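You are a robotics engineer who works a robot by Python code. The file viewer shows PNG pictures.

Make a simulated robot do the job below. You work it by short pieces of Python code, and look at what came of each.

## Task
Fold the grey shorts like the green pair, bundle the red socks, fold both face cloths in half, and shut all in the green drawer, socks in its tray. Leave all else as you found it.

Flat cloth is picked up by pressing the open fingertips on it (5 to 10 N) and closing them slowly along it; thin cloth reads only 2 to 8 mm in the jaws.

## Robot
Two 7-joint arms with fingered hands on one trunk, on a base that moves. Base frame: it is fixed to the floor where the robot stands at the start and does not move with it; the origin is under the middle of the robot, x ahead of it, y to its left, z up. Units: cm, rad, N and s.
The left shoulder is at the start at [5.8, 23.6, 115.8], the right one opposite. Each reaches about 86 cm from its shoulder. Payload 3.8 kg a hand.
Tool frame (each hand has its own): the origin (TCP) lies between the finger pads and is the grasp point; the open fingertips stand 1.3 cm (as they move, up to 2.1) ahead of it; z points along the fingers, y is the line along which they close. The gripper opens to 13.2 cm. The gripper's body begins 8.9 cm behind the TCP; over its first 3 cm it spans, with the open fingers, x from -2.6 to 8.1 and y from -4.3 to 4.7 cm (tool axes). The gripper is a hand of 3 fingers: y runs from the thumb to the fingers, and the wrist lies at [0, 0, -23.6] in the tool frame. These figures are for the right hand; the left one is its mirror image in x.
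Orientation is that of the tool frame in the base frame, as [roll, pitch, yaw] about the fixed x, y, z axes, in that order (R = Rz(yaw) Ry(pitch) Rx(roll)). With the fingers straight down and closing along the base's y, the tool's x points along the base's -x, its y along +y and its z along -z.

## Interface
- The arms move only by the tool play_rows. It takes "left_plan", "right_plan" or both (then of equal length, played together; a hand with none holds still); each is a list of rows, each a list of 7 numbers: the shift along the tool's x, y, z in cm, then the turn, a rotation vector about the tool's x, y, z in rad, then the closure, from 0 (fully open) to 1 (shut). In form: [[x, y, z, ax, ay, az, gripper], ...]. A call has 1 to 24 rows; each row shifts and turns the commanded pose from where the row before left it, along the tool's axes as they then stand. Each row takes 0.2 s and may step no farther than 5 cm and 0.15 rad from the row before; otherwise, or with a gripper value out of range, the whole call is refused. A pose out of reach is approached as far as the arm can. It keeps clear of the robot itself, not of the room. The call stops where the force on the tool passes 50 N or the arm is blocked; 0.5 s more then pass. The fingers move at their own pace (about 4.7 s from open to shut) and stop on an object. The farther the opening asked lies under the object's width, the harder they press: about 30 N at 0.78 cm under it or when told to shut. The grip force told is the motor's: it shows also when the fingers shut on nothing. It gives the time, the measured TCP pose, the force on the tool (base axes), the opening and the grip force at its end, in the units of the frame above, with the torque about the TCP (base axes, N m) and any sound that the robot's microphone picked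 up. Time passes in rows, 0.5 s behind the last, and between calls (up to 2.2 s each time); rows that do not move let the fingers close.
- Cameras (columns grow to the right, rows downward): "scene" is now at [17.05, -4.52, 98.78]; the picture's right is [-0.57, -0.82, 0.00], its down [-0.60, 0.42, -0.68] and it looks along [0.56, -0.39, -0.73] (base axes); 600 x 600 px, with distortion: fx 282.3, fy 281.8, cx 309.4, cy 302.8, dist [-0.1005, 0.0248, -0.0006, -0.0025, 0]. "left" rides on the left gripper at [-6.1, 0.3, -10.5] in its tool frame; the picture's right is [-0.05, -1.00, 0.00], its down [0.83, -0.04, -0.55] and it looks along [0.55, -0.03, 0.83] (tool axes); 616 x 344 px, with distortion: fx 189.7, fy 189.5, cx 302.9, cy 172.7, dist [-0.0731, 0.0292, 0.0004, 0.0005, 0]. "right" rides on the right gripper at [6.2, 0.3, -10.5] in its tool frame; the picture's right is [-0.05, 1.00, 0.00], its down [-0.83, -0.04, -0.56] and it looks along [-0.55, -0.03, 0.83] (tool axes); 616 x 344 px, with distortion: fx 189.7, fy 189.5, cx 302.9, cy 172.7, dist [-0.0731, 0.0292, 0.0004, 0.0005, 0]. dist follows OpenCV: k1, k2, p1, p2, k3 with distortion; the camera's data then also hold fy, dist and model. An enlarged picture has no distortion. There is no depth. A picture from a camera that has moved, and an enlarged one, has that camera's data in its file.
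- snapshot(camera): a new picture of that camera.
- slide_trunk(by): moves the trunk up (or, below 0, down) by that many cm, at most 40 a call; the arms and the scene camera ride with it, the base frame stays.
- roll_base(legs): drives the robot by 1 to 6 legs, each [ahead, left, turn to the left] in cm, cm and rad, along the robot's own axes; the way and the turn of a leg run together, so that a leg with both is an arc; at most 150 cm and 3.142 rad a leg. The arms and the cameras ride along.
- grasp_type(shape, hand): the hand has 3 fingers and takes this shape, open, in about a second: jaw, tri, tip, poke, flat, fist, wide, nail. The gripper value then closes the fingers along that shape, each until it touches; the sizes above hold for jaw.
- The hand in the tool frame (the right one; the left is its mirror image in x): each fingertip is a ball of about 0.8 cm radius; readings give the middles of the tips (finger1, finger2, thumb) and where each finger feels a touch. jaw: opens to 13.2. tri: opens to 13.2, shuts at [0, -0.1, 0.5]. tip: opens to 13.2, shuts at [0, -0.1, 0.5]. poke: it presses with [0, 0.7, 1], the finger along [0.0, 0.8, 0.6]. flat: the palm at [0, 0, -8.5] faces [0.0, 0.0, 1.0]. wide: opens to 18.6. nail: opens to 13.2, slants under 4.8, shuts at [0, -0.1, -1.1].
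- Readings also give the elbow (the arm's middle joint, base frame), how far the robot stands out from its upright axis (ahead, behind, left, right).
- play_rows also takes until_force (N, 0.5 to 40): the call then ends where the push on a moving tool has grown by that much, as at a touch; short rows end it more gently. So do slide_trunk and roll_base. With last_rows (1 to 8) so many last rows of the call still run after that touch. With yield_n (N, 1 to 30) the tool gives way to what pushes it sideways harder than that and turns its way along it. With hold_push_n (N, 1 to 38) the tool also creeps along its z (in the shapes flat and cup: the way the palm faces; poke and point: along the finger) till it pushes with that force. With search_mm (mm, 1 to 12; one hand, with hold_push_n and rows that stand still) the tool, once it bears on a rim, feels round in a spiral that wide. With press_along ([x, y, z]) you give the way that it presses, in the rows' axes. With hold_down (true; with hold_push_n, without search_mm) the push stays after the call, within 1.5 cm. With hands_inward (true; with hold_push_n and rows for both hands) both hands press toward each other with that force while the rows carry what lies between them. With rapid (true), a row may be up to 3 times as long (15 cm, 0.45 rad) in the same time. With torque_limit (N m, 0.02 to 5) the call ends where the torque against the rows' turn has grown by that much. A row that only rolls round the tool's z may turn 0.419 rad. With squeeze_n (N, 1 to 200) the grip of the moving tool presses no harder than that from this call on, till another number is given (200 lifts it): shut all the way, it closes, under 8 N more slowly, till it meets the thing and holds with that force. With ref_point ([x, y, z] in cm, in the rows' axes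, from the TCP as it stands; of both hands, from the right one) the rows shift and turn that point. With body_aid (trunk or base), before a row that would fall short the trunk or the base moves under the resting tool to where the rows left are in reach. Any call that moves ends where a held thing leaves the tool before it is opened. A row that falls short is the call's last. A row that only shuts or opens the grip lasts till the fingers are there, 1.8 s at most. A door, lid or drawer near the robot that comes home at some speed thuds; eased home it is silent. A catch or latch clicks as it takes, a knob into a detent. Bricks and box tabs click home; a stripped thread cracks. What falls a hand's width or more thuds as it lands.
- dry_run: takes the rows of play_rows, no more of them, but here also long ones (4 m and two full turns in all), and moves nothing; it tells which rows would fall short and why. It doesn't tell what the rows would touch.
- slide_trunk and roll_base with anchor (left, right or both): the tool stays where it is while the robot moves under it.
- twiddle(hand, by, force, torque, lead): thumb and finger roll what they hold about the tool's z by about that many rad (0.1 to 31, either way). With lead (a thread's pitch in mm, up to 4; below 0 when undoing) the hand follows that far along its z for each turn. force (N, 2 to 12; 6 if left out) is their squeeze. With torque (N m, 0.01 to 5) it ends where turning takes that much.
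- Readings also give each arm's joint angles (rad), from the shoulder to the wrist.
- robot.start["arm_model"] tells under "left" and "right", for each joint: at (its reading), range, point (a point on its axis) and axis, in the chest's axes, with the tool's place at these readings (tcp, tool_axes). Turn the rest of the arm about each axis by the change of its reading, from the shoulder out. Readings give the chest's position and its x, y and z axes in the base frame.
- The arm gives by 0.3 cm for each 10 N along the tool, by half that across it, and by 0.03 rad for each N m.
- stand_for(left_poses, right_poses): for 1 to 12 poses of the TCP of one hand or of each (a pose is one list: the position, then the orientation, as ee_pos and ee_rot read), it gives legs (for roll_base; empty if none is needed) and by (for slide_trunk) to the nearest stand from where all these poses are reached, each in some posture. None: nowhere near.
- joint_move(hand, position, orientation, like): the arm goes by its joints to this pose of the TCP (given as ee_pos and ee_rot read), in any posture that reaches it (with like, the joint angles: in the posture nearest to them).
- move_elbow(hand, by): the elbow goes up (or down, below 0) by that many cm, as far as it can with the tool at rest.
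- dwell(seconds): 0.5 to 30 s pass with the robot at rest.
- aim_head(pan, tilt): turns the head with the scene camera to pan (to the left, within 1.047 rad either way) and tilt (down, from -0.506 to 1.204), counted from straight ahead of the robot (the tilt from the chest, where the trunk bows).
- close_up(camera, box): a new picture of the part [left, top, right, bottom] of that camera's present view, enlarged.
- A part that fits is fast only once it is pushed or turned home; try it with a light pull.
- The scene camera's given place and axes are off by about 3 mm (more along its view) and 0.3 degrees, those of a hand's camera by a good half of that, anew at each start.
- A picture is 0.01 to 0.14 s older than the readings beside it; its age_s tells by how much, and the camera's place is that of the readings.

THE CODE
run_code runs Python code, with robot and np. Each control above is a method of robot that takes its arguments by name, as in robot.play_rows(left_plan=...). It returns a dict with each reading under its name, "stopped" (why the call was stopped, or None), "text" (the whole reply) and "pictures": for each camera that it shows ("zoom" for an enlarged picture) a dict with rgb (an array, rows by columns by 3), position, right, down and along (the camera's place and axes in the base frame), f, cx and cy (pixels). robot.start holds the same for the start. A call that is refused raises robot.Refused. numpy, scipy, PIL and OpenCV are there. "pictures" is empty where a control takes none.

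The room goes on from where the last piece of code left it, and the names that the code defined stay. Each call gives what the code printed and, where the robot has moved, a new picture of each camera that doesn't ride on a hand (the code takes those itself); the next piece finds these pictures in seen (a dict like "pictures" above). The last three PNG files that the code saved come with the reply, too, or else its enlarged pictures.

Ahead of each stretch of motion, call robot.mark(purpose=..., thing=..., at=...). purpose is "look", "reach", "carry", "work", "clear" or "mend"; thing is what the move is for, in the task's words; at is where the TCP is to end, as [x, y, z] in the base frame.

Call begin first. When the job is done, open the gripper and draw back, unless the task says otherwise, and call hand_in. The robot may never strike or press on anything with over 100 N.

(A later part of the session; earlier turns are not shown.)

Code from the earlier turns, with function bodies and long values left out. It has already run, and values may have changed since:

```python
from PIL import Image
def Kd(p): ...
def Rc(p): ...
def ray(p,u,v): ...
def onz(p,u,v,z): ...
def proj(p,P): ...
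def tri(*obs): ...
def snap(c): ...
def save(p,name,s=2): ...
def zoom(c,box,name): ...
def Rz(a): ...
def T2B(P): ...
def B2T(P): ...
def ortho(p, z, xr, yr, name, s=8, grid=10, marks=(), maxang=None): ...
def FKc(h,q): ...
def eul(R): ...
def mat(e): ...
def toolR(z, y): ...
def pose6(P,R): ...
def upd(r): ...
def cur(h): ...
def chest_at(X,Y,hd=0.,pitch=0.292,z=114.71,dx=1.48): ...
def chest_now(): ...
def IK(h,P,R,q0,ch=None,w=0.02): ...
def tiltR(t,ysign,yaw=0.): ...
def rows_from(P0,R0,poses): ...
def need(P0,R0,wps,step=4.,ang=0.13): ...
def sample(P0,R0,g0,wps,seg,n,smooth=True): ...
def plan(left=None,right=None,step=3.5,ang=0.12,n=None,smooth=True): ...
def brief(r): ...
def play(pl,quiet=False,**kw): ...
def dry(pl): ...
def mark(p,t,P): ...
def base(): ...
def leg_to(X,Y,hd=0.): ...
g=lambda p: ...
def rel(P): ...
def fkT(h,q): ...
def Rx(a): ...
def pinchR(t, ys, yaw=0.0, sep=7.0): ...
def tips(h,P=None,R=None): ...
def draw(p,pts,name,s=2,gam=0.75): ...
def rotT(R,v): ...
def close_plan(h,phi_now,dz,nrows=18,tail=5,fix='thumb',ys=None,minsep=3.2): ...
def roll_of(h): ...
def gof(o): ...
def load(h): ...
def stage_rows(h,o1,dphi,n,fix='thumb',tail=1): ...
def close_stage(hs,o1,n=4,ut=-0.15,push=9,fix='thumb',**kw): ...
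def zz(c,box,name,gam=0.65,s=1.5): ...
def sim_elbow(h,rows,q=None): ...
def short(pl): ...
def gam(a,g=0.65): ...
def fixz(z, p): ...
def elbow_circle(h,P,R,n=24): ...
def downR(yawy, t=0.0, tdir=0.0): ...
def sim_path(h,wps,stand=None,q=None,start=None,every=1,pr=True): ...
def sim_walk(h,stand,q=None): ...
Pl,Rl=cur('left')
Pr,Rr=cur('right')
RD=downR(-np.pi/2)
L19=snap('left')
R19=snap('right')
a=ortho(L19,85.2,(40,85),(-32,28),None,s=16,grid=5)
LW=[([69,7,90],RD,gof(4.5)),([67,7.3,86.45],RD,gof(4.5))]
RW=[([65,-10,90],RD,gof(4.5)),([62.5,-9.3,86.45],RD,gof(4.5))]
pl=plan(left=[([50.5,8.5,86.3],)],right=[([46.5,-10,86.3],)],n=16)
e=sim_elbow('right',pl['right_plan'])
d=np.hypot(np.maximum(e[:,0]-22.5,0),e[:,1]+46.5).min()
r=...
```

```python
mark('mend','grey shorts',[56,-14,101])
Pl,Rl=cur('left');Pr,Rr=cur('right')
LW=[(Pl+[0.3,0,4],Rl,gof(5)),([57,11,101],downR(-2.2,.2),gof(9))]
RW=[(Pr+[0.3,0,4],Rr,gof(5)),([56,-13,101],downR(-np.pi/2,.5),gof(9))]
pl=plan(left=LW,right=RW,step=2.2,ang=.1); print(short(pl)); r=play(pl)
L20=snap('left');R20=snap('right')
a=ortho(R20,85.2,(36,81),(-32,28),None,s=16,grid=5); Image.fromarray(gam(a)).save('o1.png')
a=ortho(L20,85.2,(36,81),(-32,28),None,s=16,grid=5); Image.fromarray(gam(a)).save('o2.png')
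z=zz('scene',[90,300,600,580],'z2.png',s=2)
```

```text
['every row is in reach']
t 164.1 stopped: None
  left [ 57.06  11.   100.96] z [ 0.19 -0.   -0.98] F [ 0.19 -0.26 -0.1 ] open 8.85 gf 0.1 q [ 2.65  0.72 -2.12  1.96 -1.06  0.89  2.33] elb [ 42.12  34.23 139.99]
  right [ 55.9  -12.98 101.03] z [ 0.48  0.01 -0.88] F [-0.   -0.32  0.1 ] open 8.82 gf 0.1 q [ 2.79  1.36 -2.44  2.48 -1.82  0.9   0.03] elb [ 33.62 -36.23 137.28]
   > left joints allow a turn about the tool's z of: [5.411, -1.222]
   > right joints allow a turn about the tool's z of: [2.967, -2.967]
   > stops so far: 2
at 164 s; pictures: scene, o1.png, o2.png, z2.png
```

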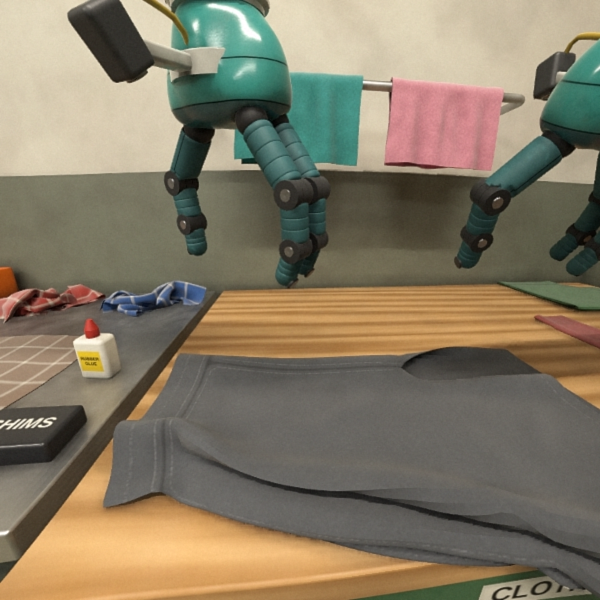

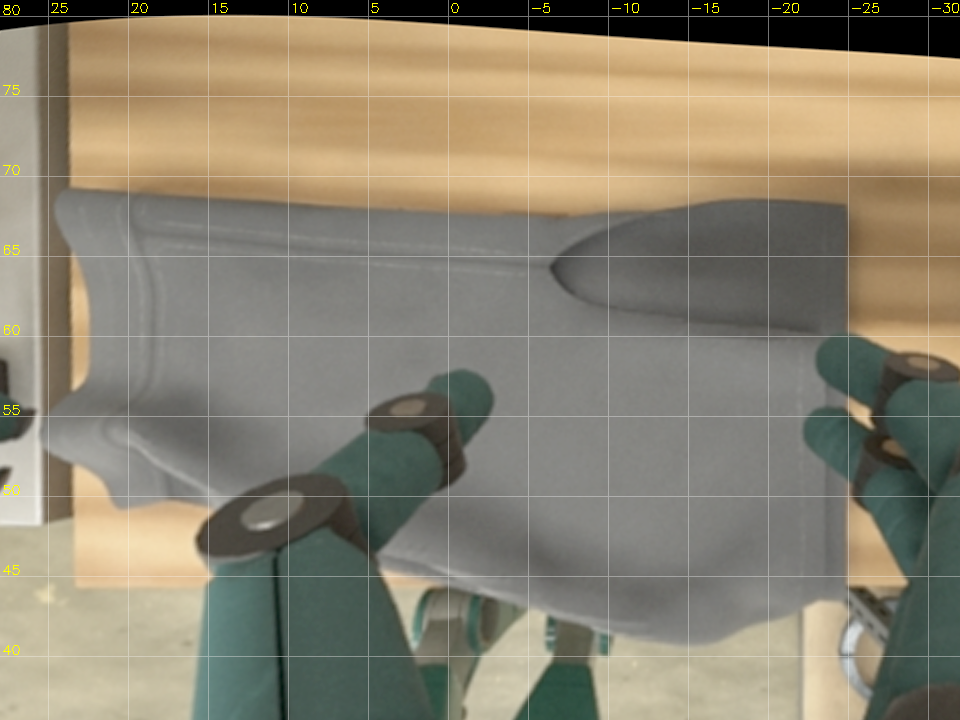

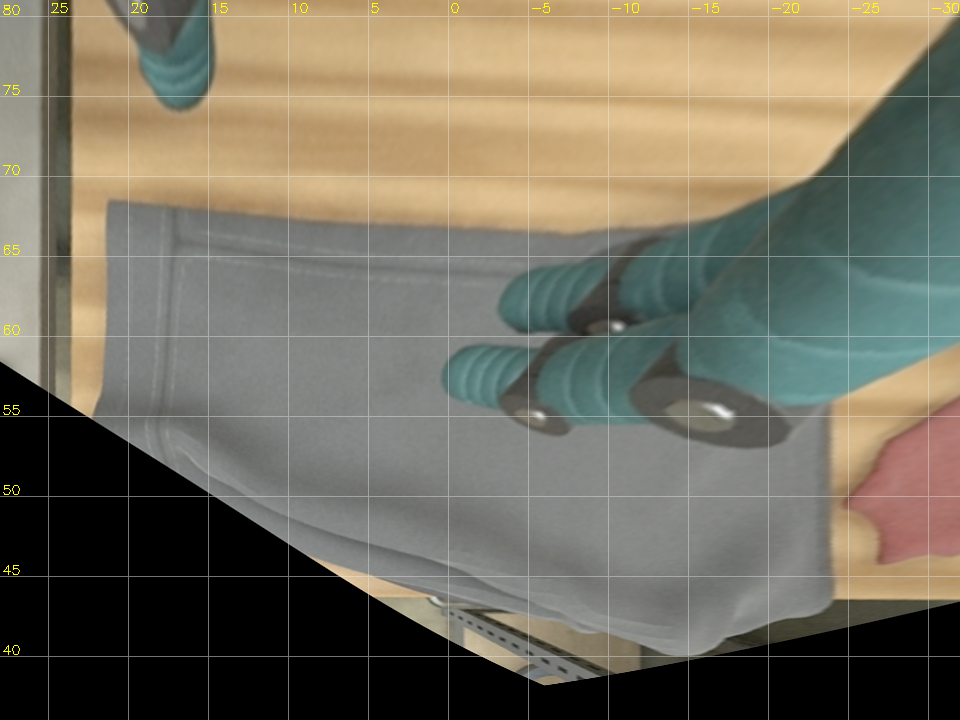

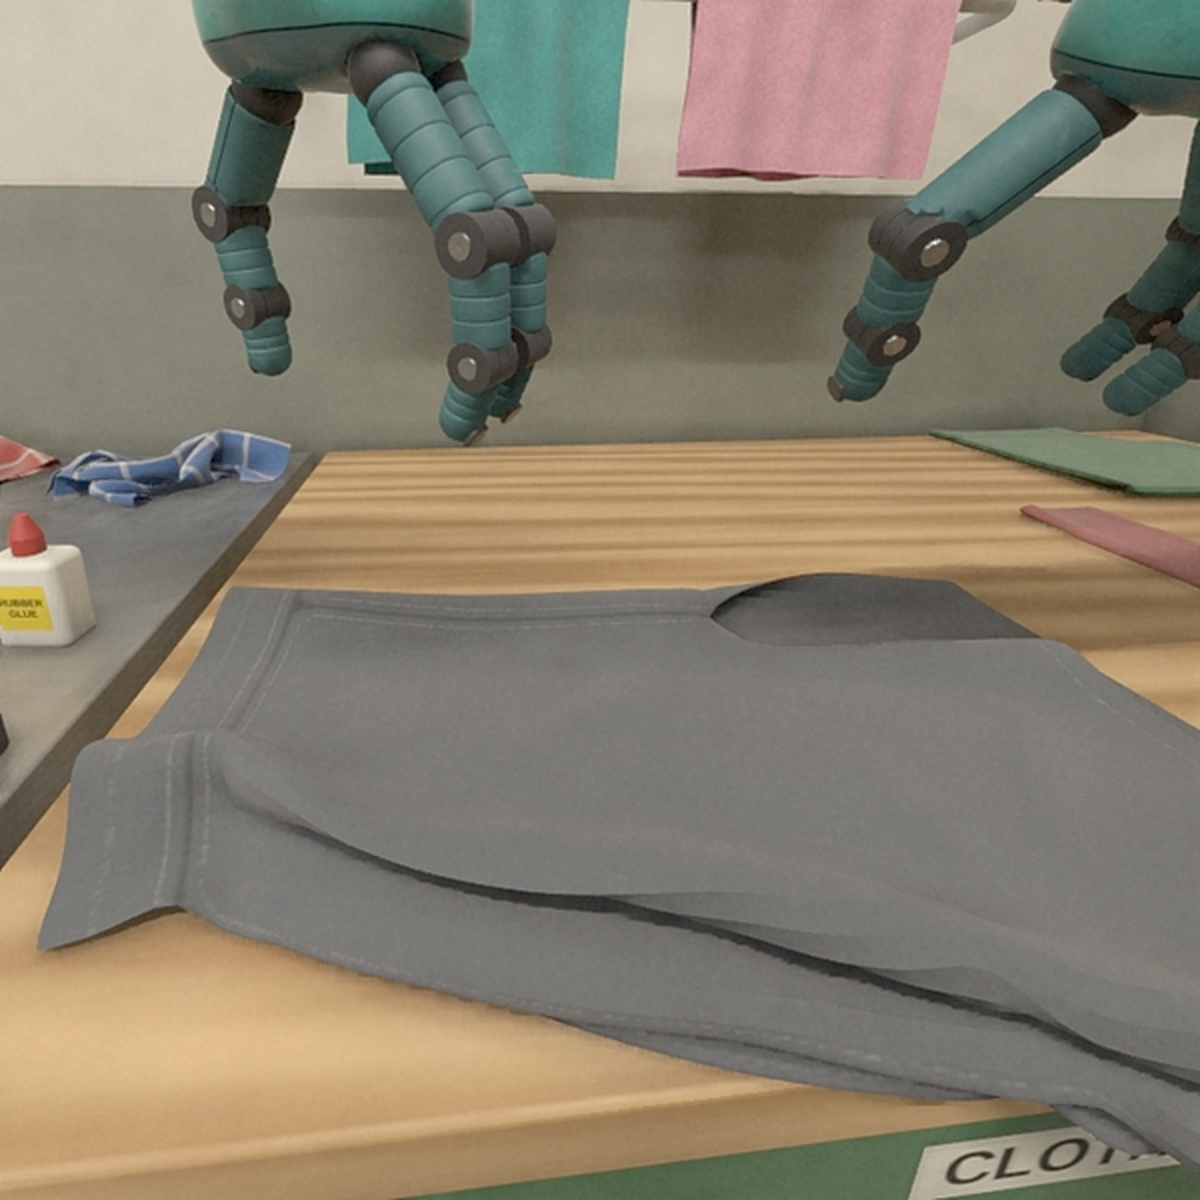

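```python
mark('look','grey shorts',[56,-13,101])
r=upd(robot.aim_head(pan=-0.5,tilt=0.62))
S21=snap('scene'); draw(S21,[],'s.png',gam=.65)
```

```text
at 165 s; pictures: scene, s.png
```

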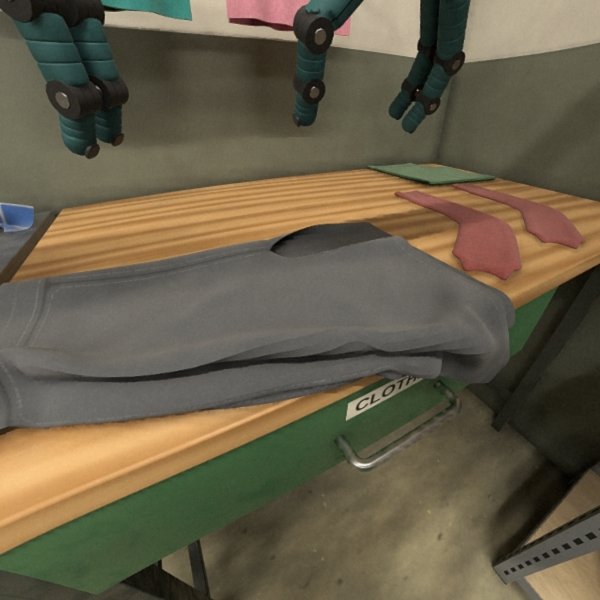

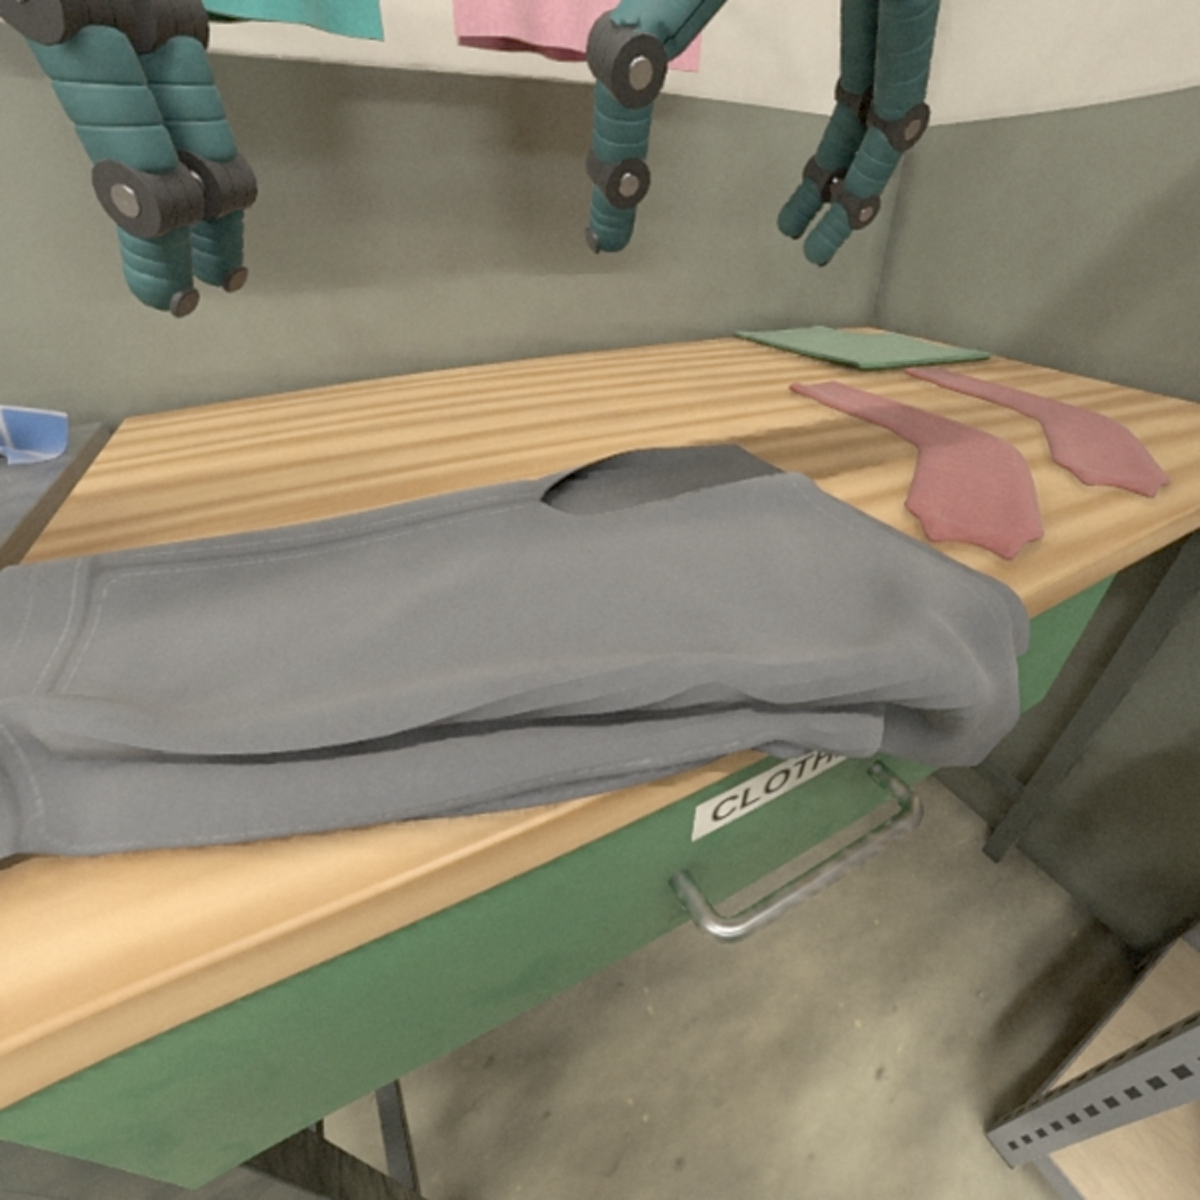

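```python
Za=fixz(zz('scene',[400,280,530,410],'z1.png',s=2,gam=.55),S21)
Zb=fixz(zz('scene',[250,190,430,290],'z2.png',s=2,gam=.55),S21)
for u,v in [(640,508),(720,492),(797,473)]:
    o,rr=ray(S21,u/2,v/2); o=B2T(o); rr=B2T(rr); print([o+rr*(X-o[0])/rr[0] for X in (60.3,61.)])
Zc=fixz(zz('left',[0,0,616,344],'z3.png',s=2,gam=.6),L20)
```

```text
[array([ 60.3 , -12.29,  85.11]), array([ 61.  , -12.7 ,  84.72])]
[array([ 60.3 , -18.54,  84.92]), array([ 61.  , -19.11,  84.53])]
[array([ 60.3 , -25.53,  85.02]), array([ 61.  , -26.27,  84.63])]
at 165 s; pictures: z1.png, z2.png, z3.png
```

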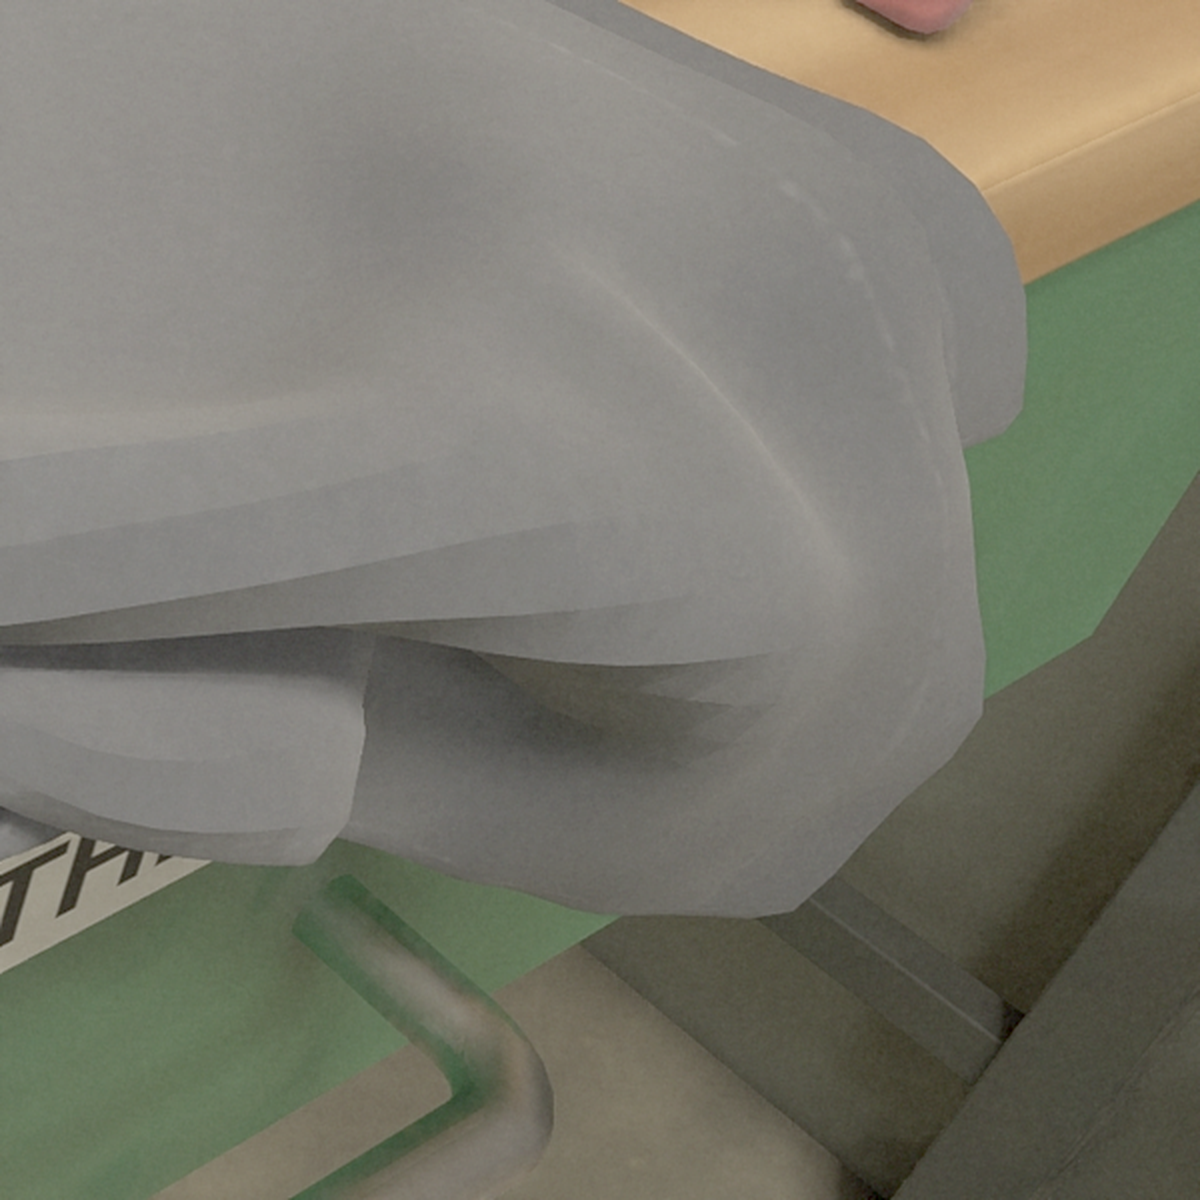

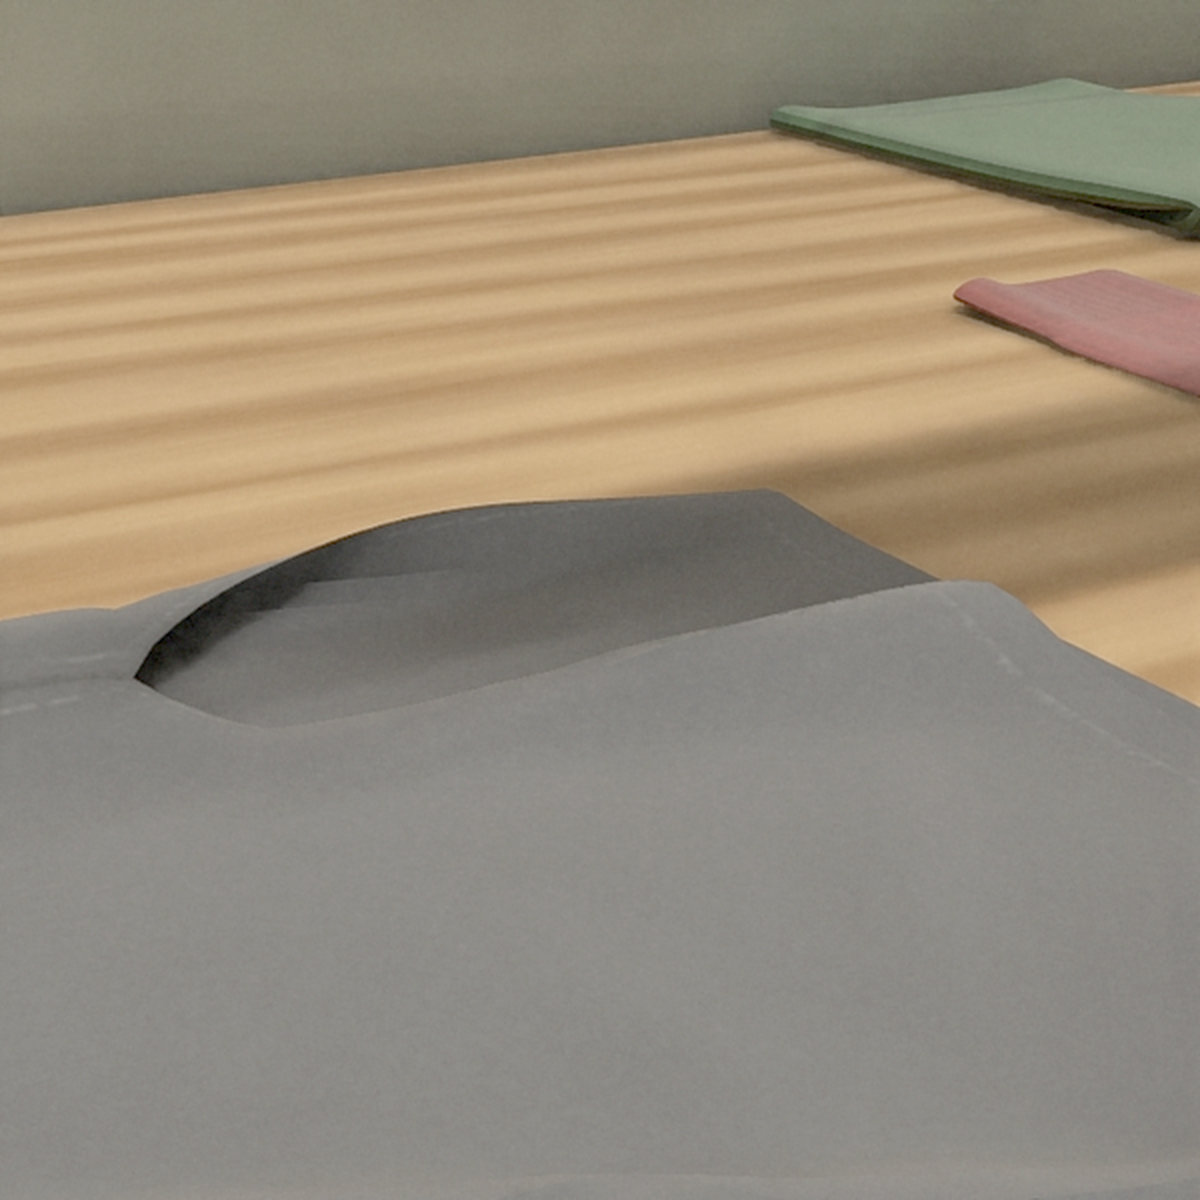

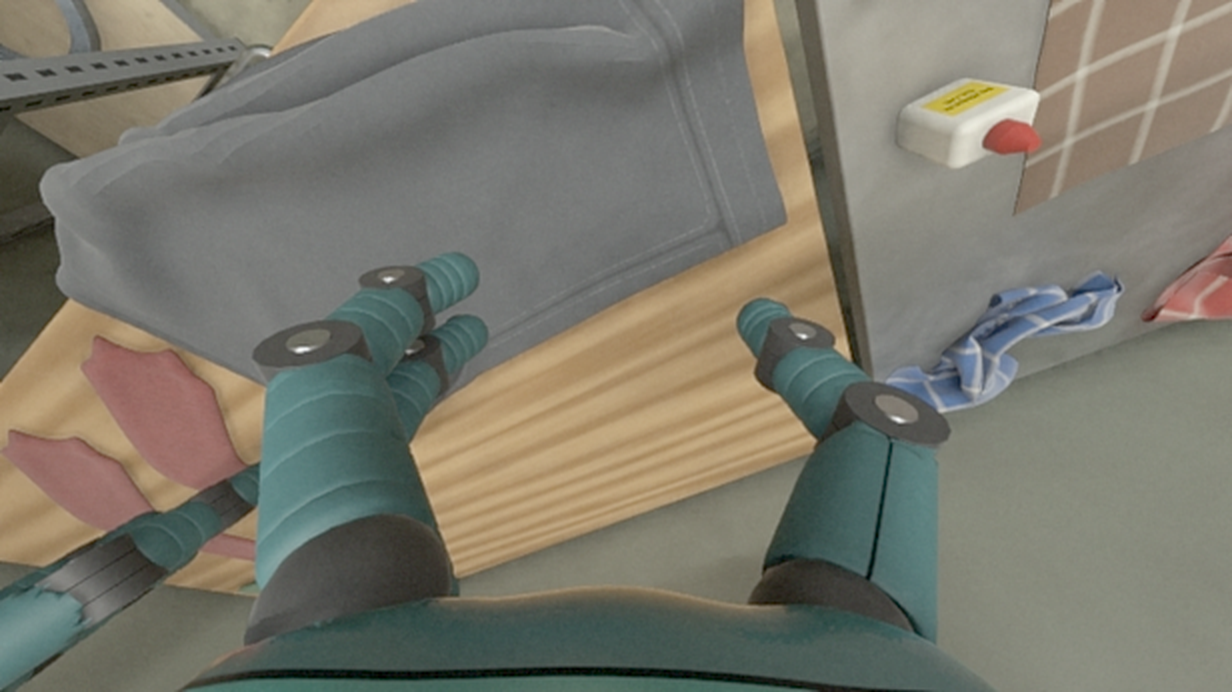

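```python
mark('mend','grey shorts',[67,-5,86.3])
LW=[([60,14,91],downR(-1.75),gof(4.5)),([61,14.3,86.35],downR(-1.75),gof(4.5))]
RW=[([58,-4.5,91],RD,gof(4.5)),([59.3,-3.5,86.35],RD,gof(4.5))]
sim_path('left',[(w[0],w[1]) for w in LW]+[([68,14.3,86.3],downR(-1.75))])
pl=plan(left=LW,right=RW,step=2.0,ang=.1); print(short(pl)); r=play(pl)
Pl,Rl=cur('left');Pr,Rr=cur('right')
pl=plan(left=[(Pl+[4,0,-0.05],)],right=[(Pr+[4,0,-0.05],)],n=7); r=play(pl)
draw(snap('right'),[],'r.png',gam=.65); draw(snap('left'),[],'l.png',gam=.65); draw(snap('scene'),[],'s.png',gam=.65)
```

```text
left [60. 14. 91.] elb [ 47.45  33.84 133.14] rack 83.1 err 0.00 [ 2.4   0.65 -2.21  1.75 -0.95  0.84  2.5 ]
left [61.   14.3  86.35] elb [ 49.05  32.87 130.14] rack 83.7 err 0.00 [ 2.31  0.6  -2.25  1.7  -0.99  0.77  2.5 ]
left [68.  14.3 86.3] elb [ 50.55  32.3  126.22] rack 83.6 err 0.00 [ 2.19  0.55 -2.18  1.37 -0.92  0.93  2.29]
['every row is in reach']
t 167.8 stopped: None
  left [61.1  14.36 86.45] z [ 0.  0. -1.] F [-0.1  -0.03  0.2 ] open 4.52 gf 0.0 q [ 2.31  0.6  -2.25  1.69 -0.99  0.78  2.5 ] elb [ 48.97  32.82 130.21]
  right [59.44 -3.44 86.35] z [ 0. -0. -1.] F [-0.13 -0.25  0.2 ] open 4.45 gf 0.1 q [ 2.18  0.86 -2.1   1.87 -1.29  0.89 -0.34] elb [ 48.69 -24.85 128.01]
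   > left joints allow a turn about the tool's z of: [5.585, -0.873]
   > right joints allow a turn about the tool's z of: [3.665, -2.618]
   > stops so far: 2
t 169.5 stopped: None
  left [65.06 14.3  86.31] z [ 0.  0. -1.] F [-0.58 -0.5   0.6 ] open 4.52 gf 0.2 q [ 2.23  0.58 -2.2   1.51 -0.95  0.87  2.38] elb [ 49.94  32.72 128.  ]
  right [63.33 -3.53 86.29] z [ 0. -0. -1.] F [-0.57 -0.18  0.3 ] open 4.45 gf 0.0 q [ 2.13  0.83 -2.06  1.7  -1.23  0.95 -0.47] elb [ 49.47 -24.31 126.4 ]
   > left joints allow a turn about the tool's z of: [5.411, -0.873]
   > right joints allow a turn about the tool's z of: [3.84, -2.618]
   > stops so far: 2
at 170 s; pictures: scene, r.png, l.png, s.png
```

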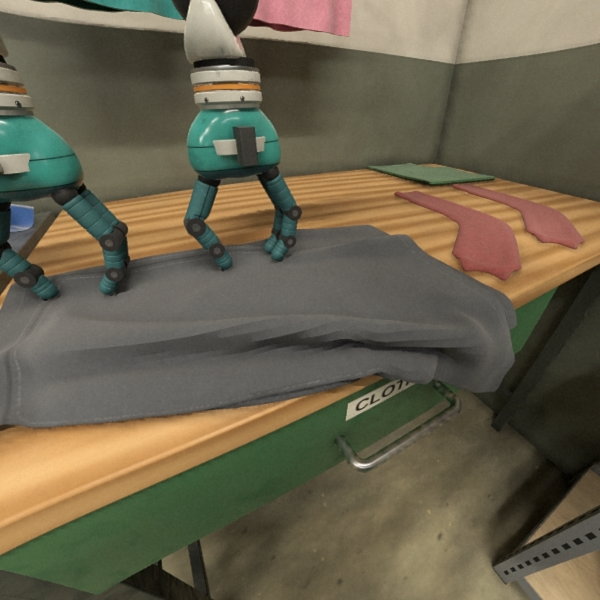

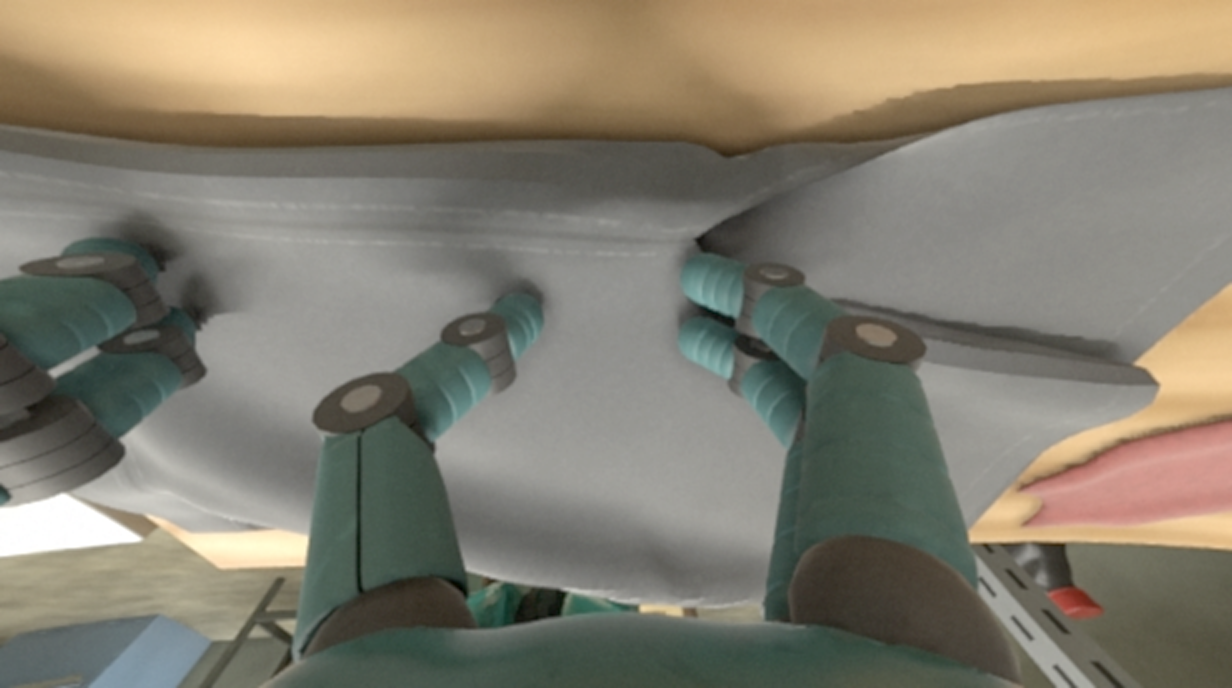

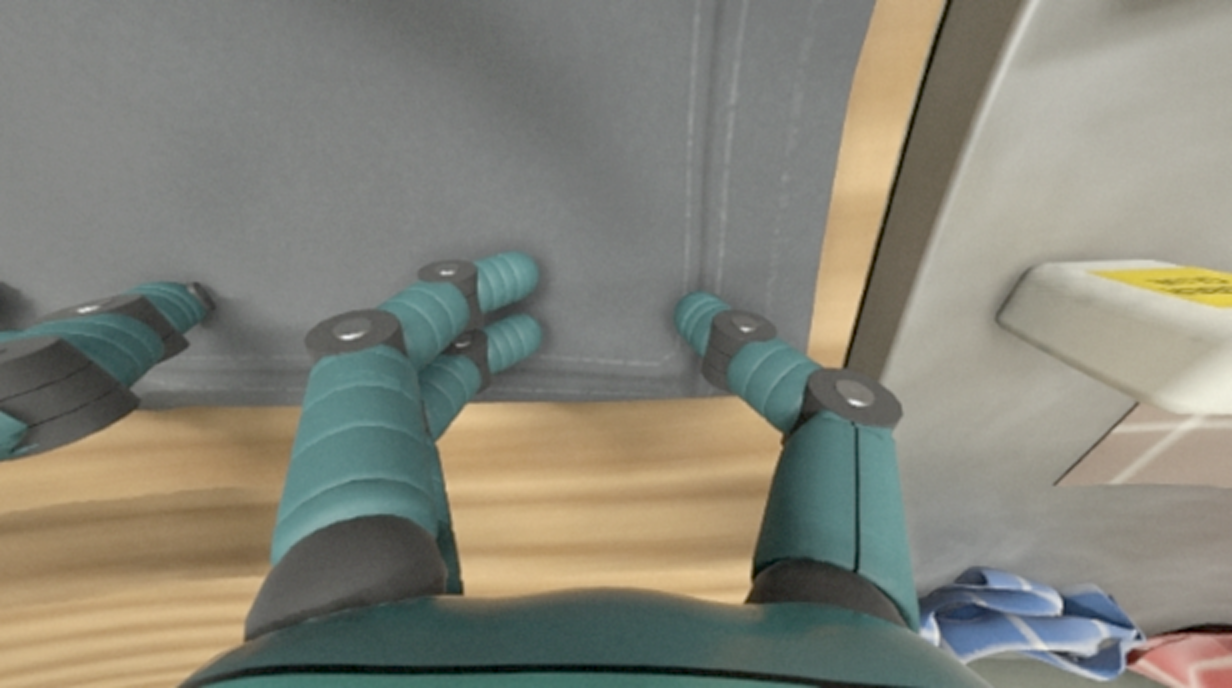

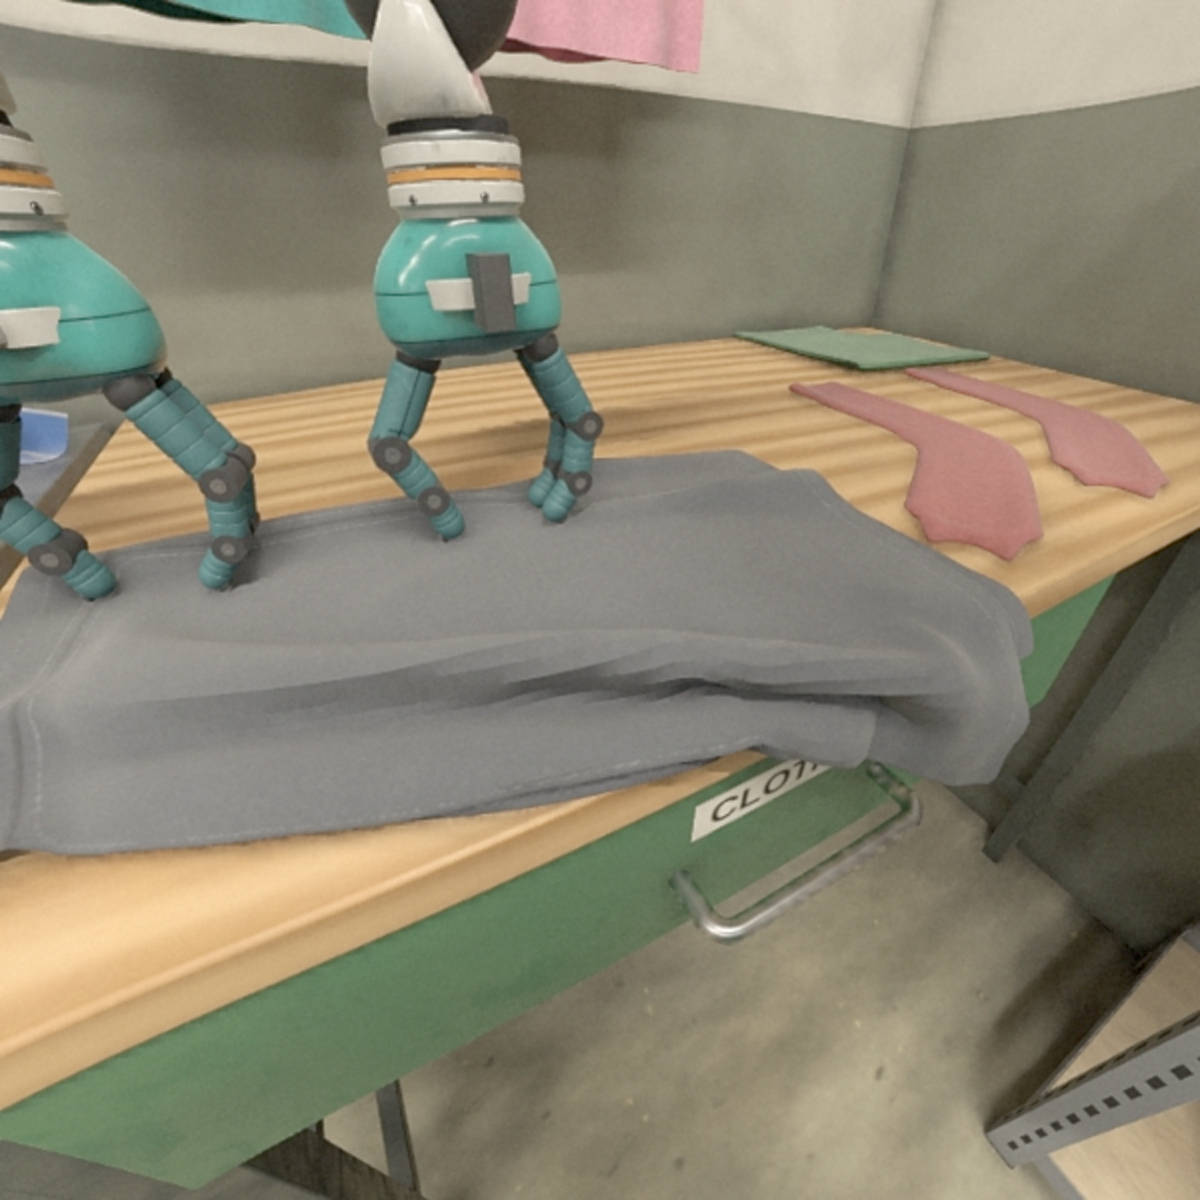

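```python
Pl,Rl=cur('left');Pr,Rr=cur('right')
pl=plan(left=[(Pl+[3.2,0,-0.0],)],right=[(Pr+[3.8,0,-0.05],)],n=7); r=play(pl)
R22=snap('right')
draw(R22,[],'r.png',gam=.65); draw(snap('left'),[],'l.png',gam=.65); draw(snap('scene'),[],'s.png',gam=.65)
```

```text
t 171.7 stopped: None
  left [68.16 14.32 86.37] z [ 0.  0. -1.] F [-0.51 -0.37  0.1 ] open 4.52 gf 0.0 q [ 2.18  0.55 -2.17  1.35 -0.92  0.94  2.28] elb [ 50.56  32.18 126.11]
  right [67.13 -3.49 86.25] z [ 0. -0. -1.] F [-1.46 -0.36  1.3 ] open 4.48 gf 0.0 q [ 2.07  0.79 -2.01  1.52 -1.18  1.01 -0.59] elb [ 50.25 -23.21 124.69]
   > left joints allow a turn about the tool's z of: [5.411, -1.047]
   > right joints allow a turn about the tool's z of: [3.84, -2.443]
   > stops so far: 2
at 172 s; pictures: scene, r.png, l.png, s.png
```

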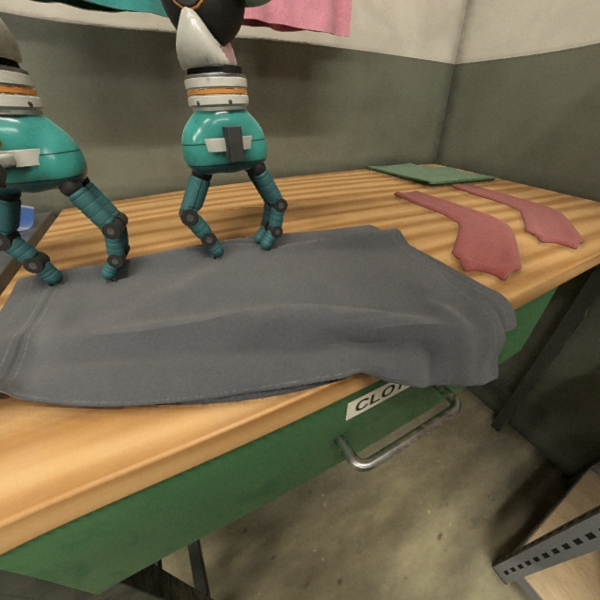

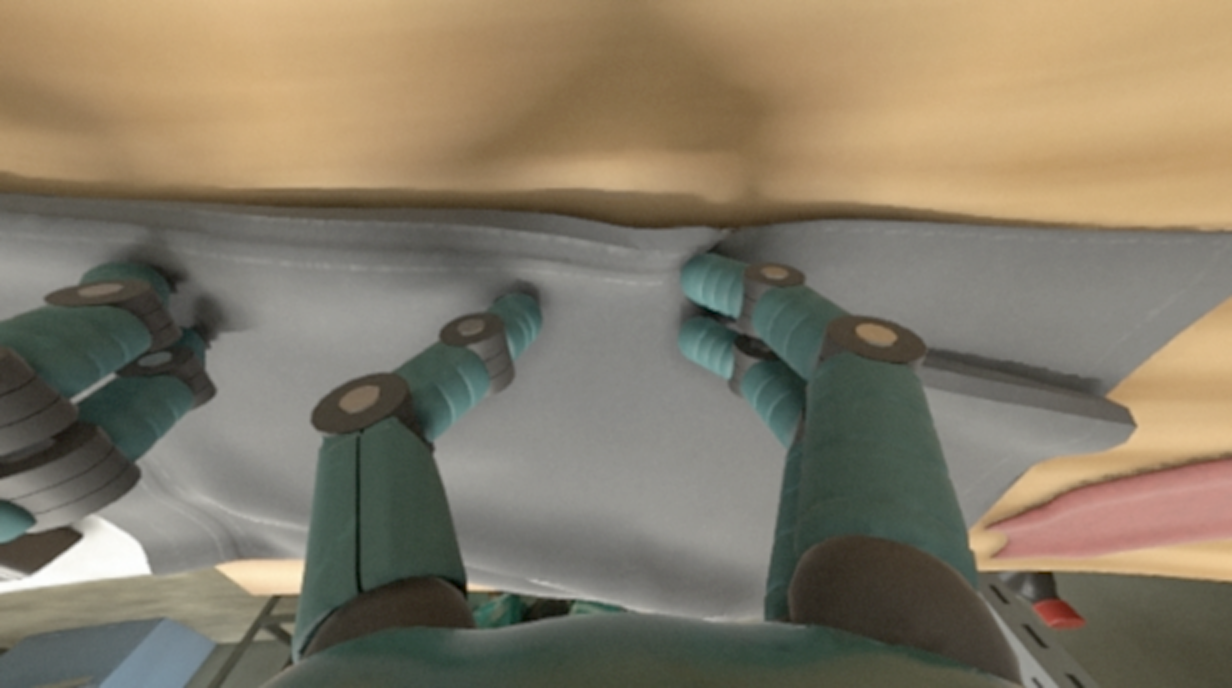

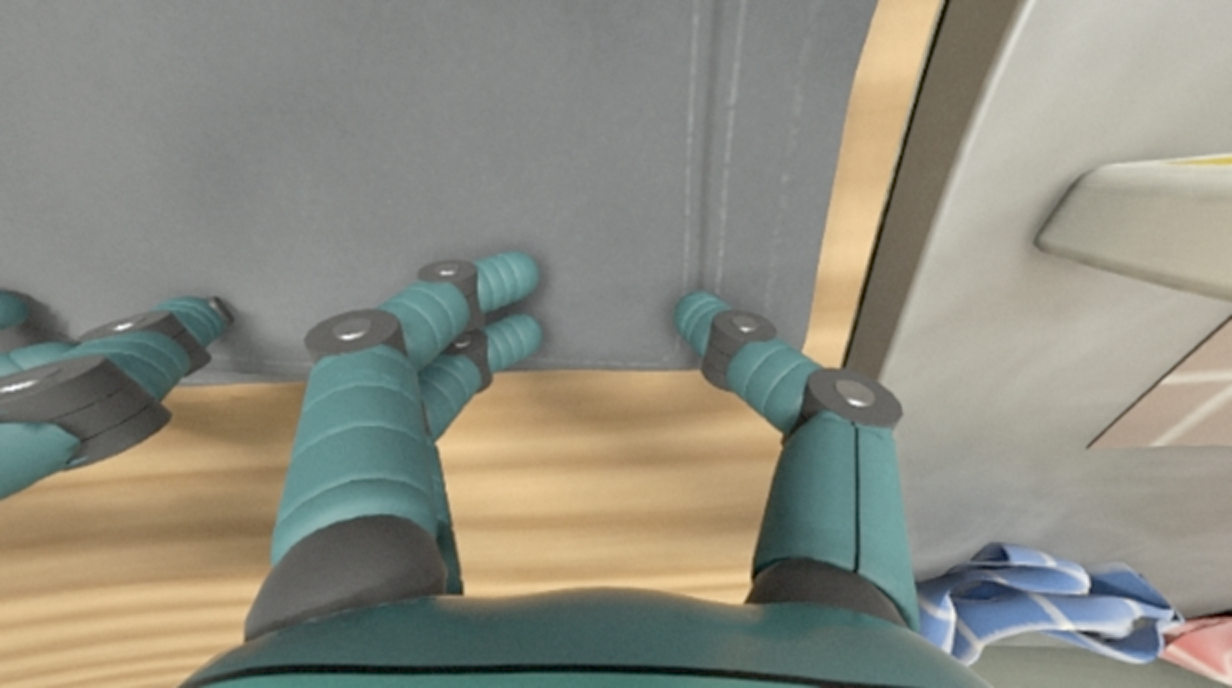

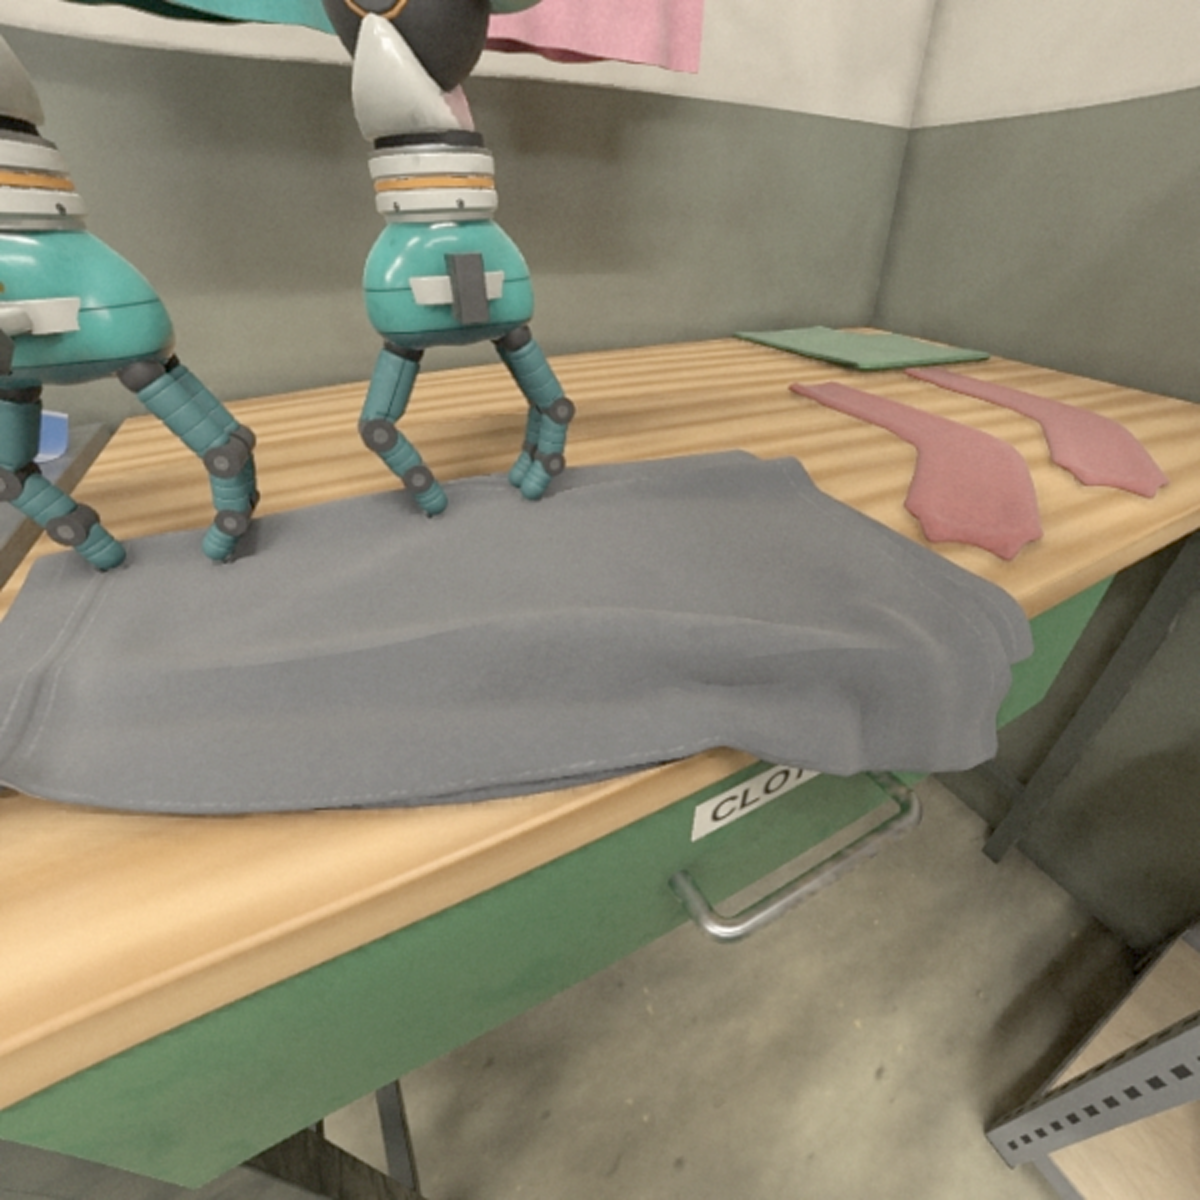

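```python
Pl,Rl=cur('left');Pr,Rr=cur('right')
pl=plan(left=[(Pl+[0.6,0,-0.2],),(Pl+[4.5,-0.8,-0.2],)],right=[(Pr+[0.6,0,-0.1],),(Pr+[6.0,0,-0.1],)],n=10); print(short(pl)); r=play(pl)
Pr,Rr=cur('right')
pl=plan(right=[(Pr+[0,0,2.5],),([68,-14,94],downR(-np.pi/2,.25),gof(4))],step=2); print(short(pl)); r=play(pl,quiet=True)
R23=snap('right')
a=ortho(R23,85.2,(40,80),(-32,8),None,s=22,grid=2); Image.fromarray(gam(a)).save('o1.png')
draw(snap('scene'),[],'s.png',gam=.65)
```

```text
['every row is in reach']
t 174.2 stopped: None
  left [72.68 13.46 86.2 ] z [ 0.  0. -1.] F [0.16 0.16 1.3 ] open 4.52 gf 0.1 q [ 2.09  0.46 -2.12  1.06 -0.88  1.06  2.14] elb [ 51.42  30.05 122.61]
  right [73.13 -3.51 86.27] z [ 0. -0. -1.] F [-2.16 -0.47  3.1 ] open 4.52 gf 0.1 q [ 1.99  0.68 -1.95  1.19 -1.11  1.12 -0.8 ] elb [ 51.54 -20.59 121.58]
   > left joints allow a turn about the tool's z of: [5.236, -1.047]
   > right joints allow a turn about the tool's z of: [4.014, -2.269]
   > stops so far: 2
['every row is in reach']
at 177 s; pictures: scene, o1.png, s.png
```

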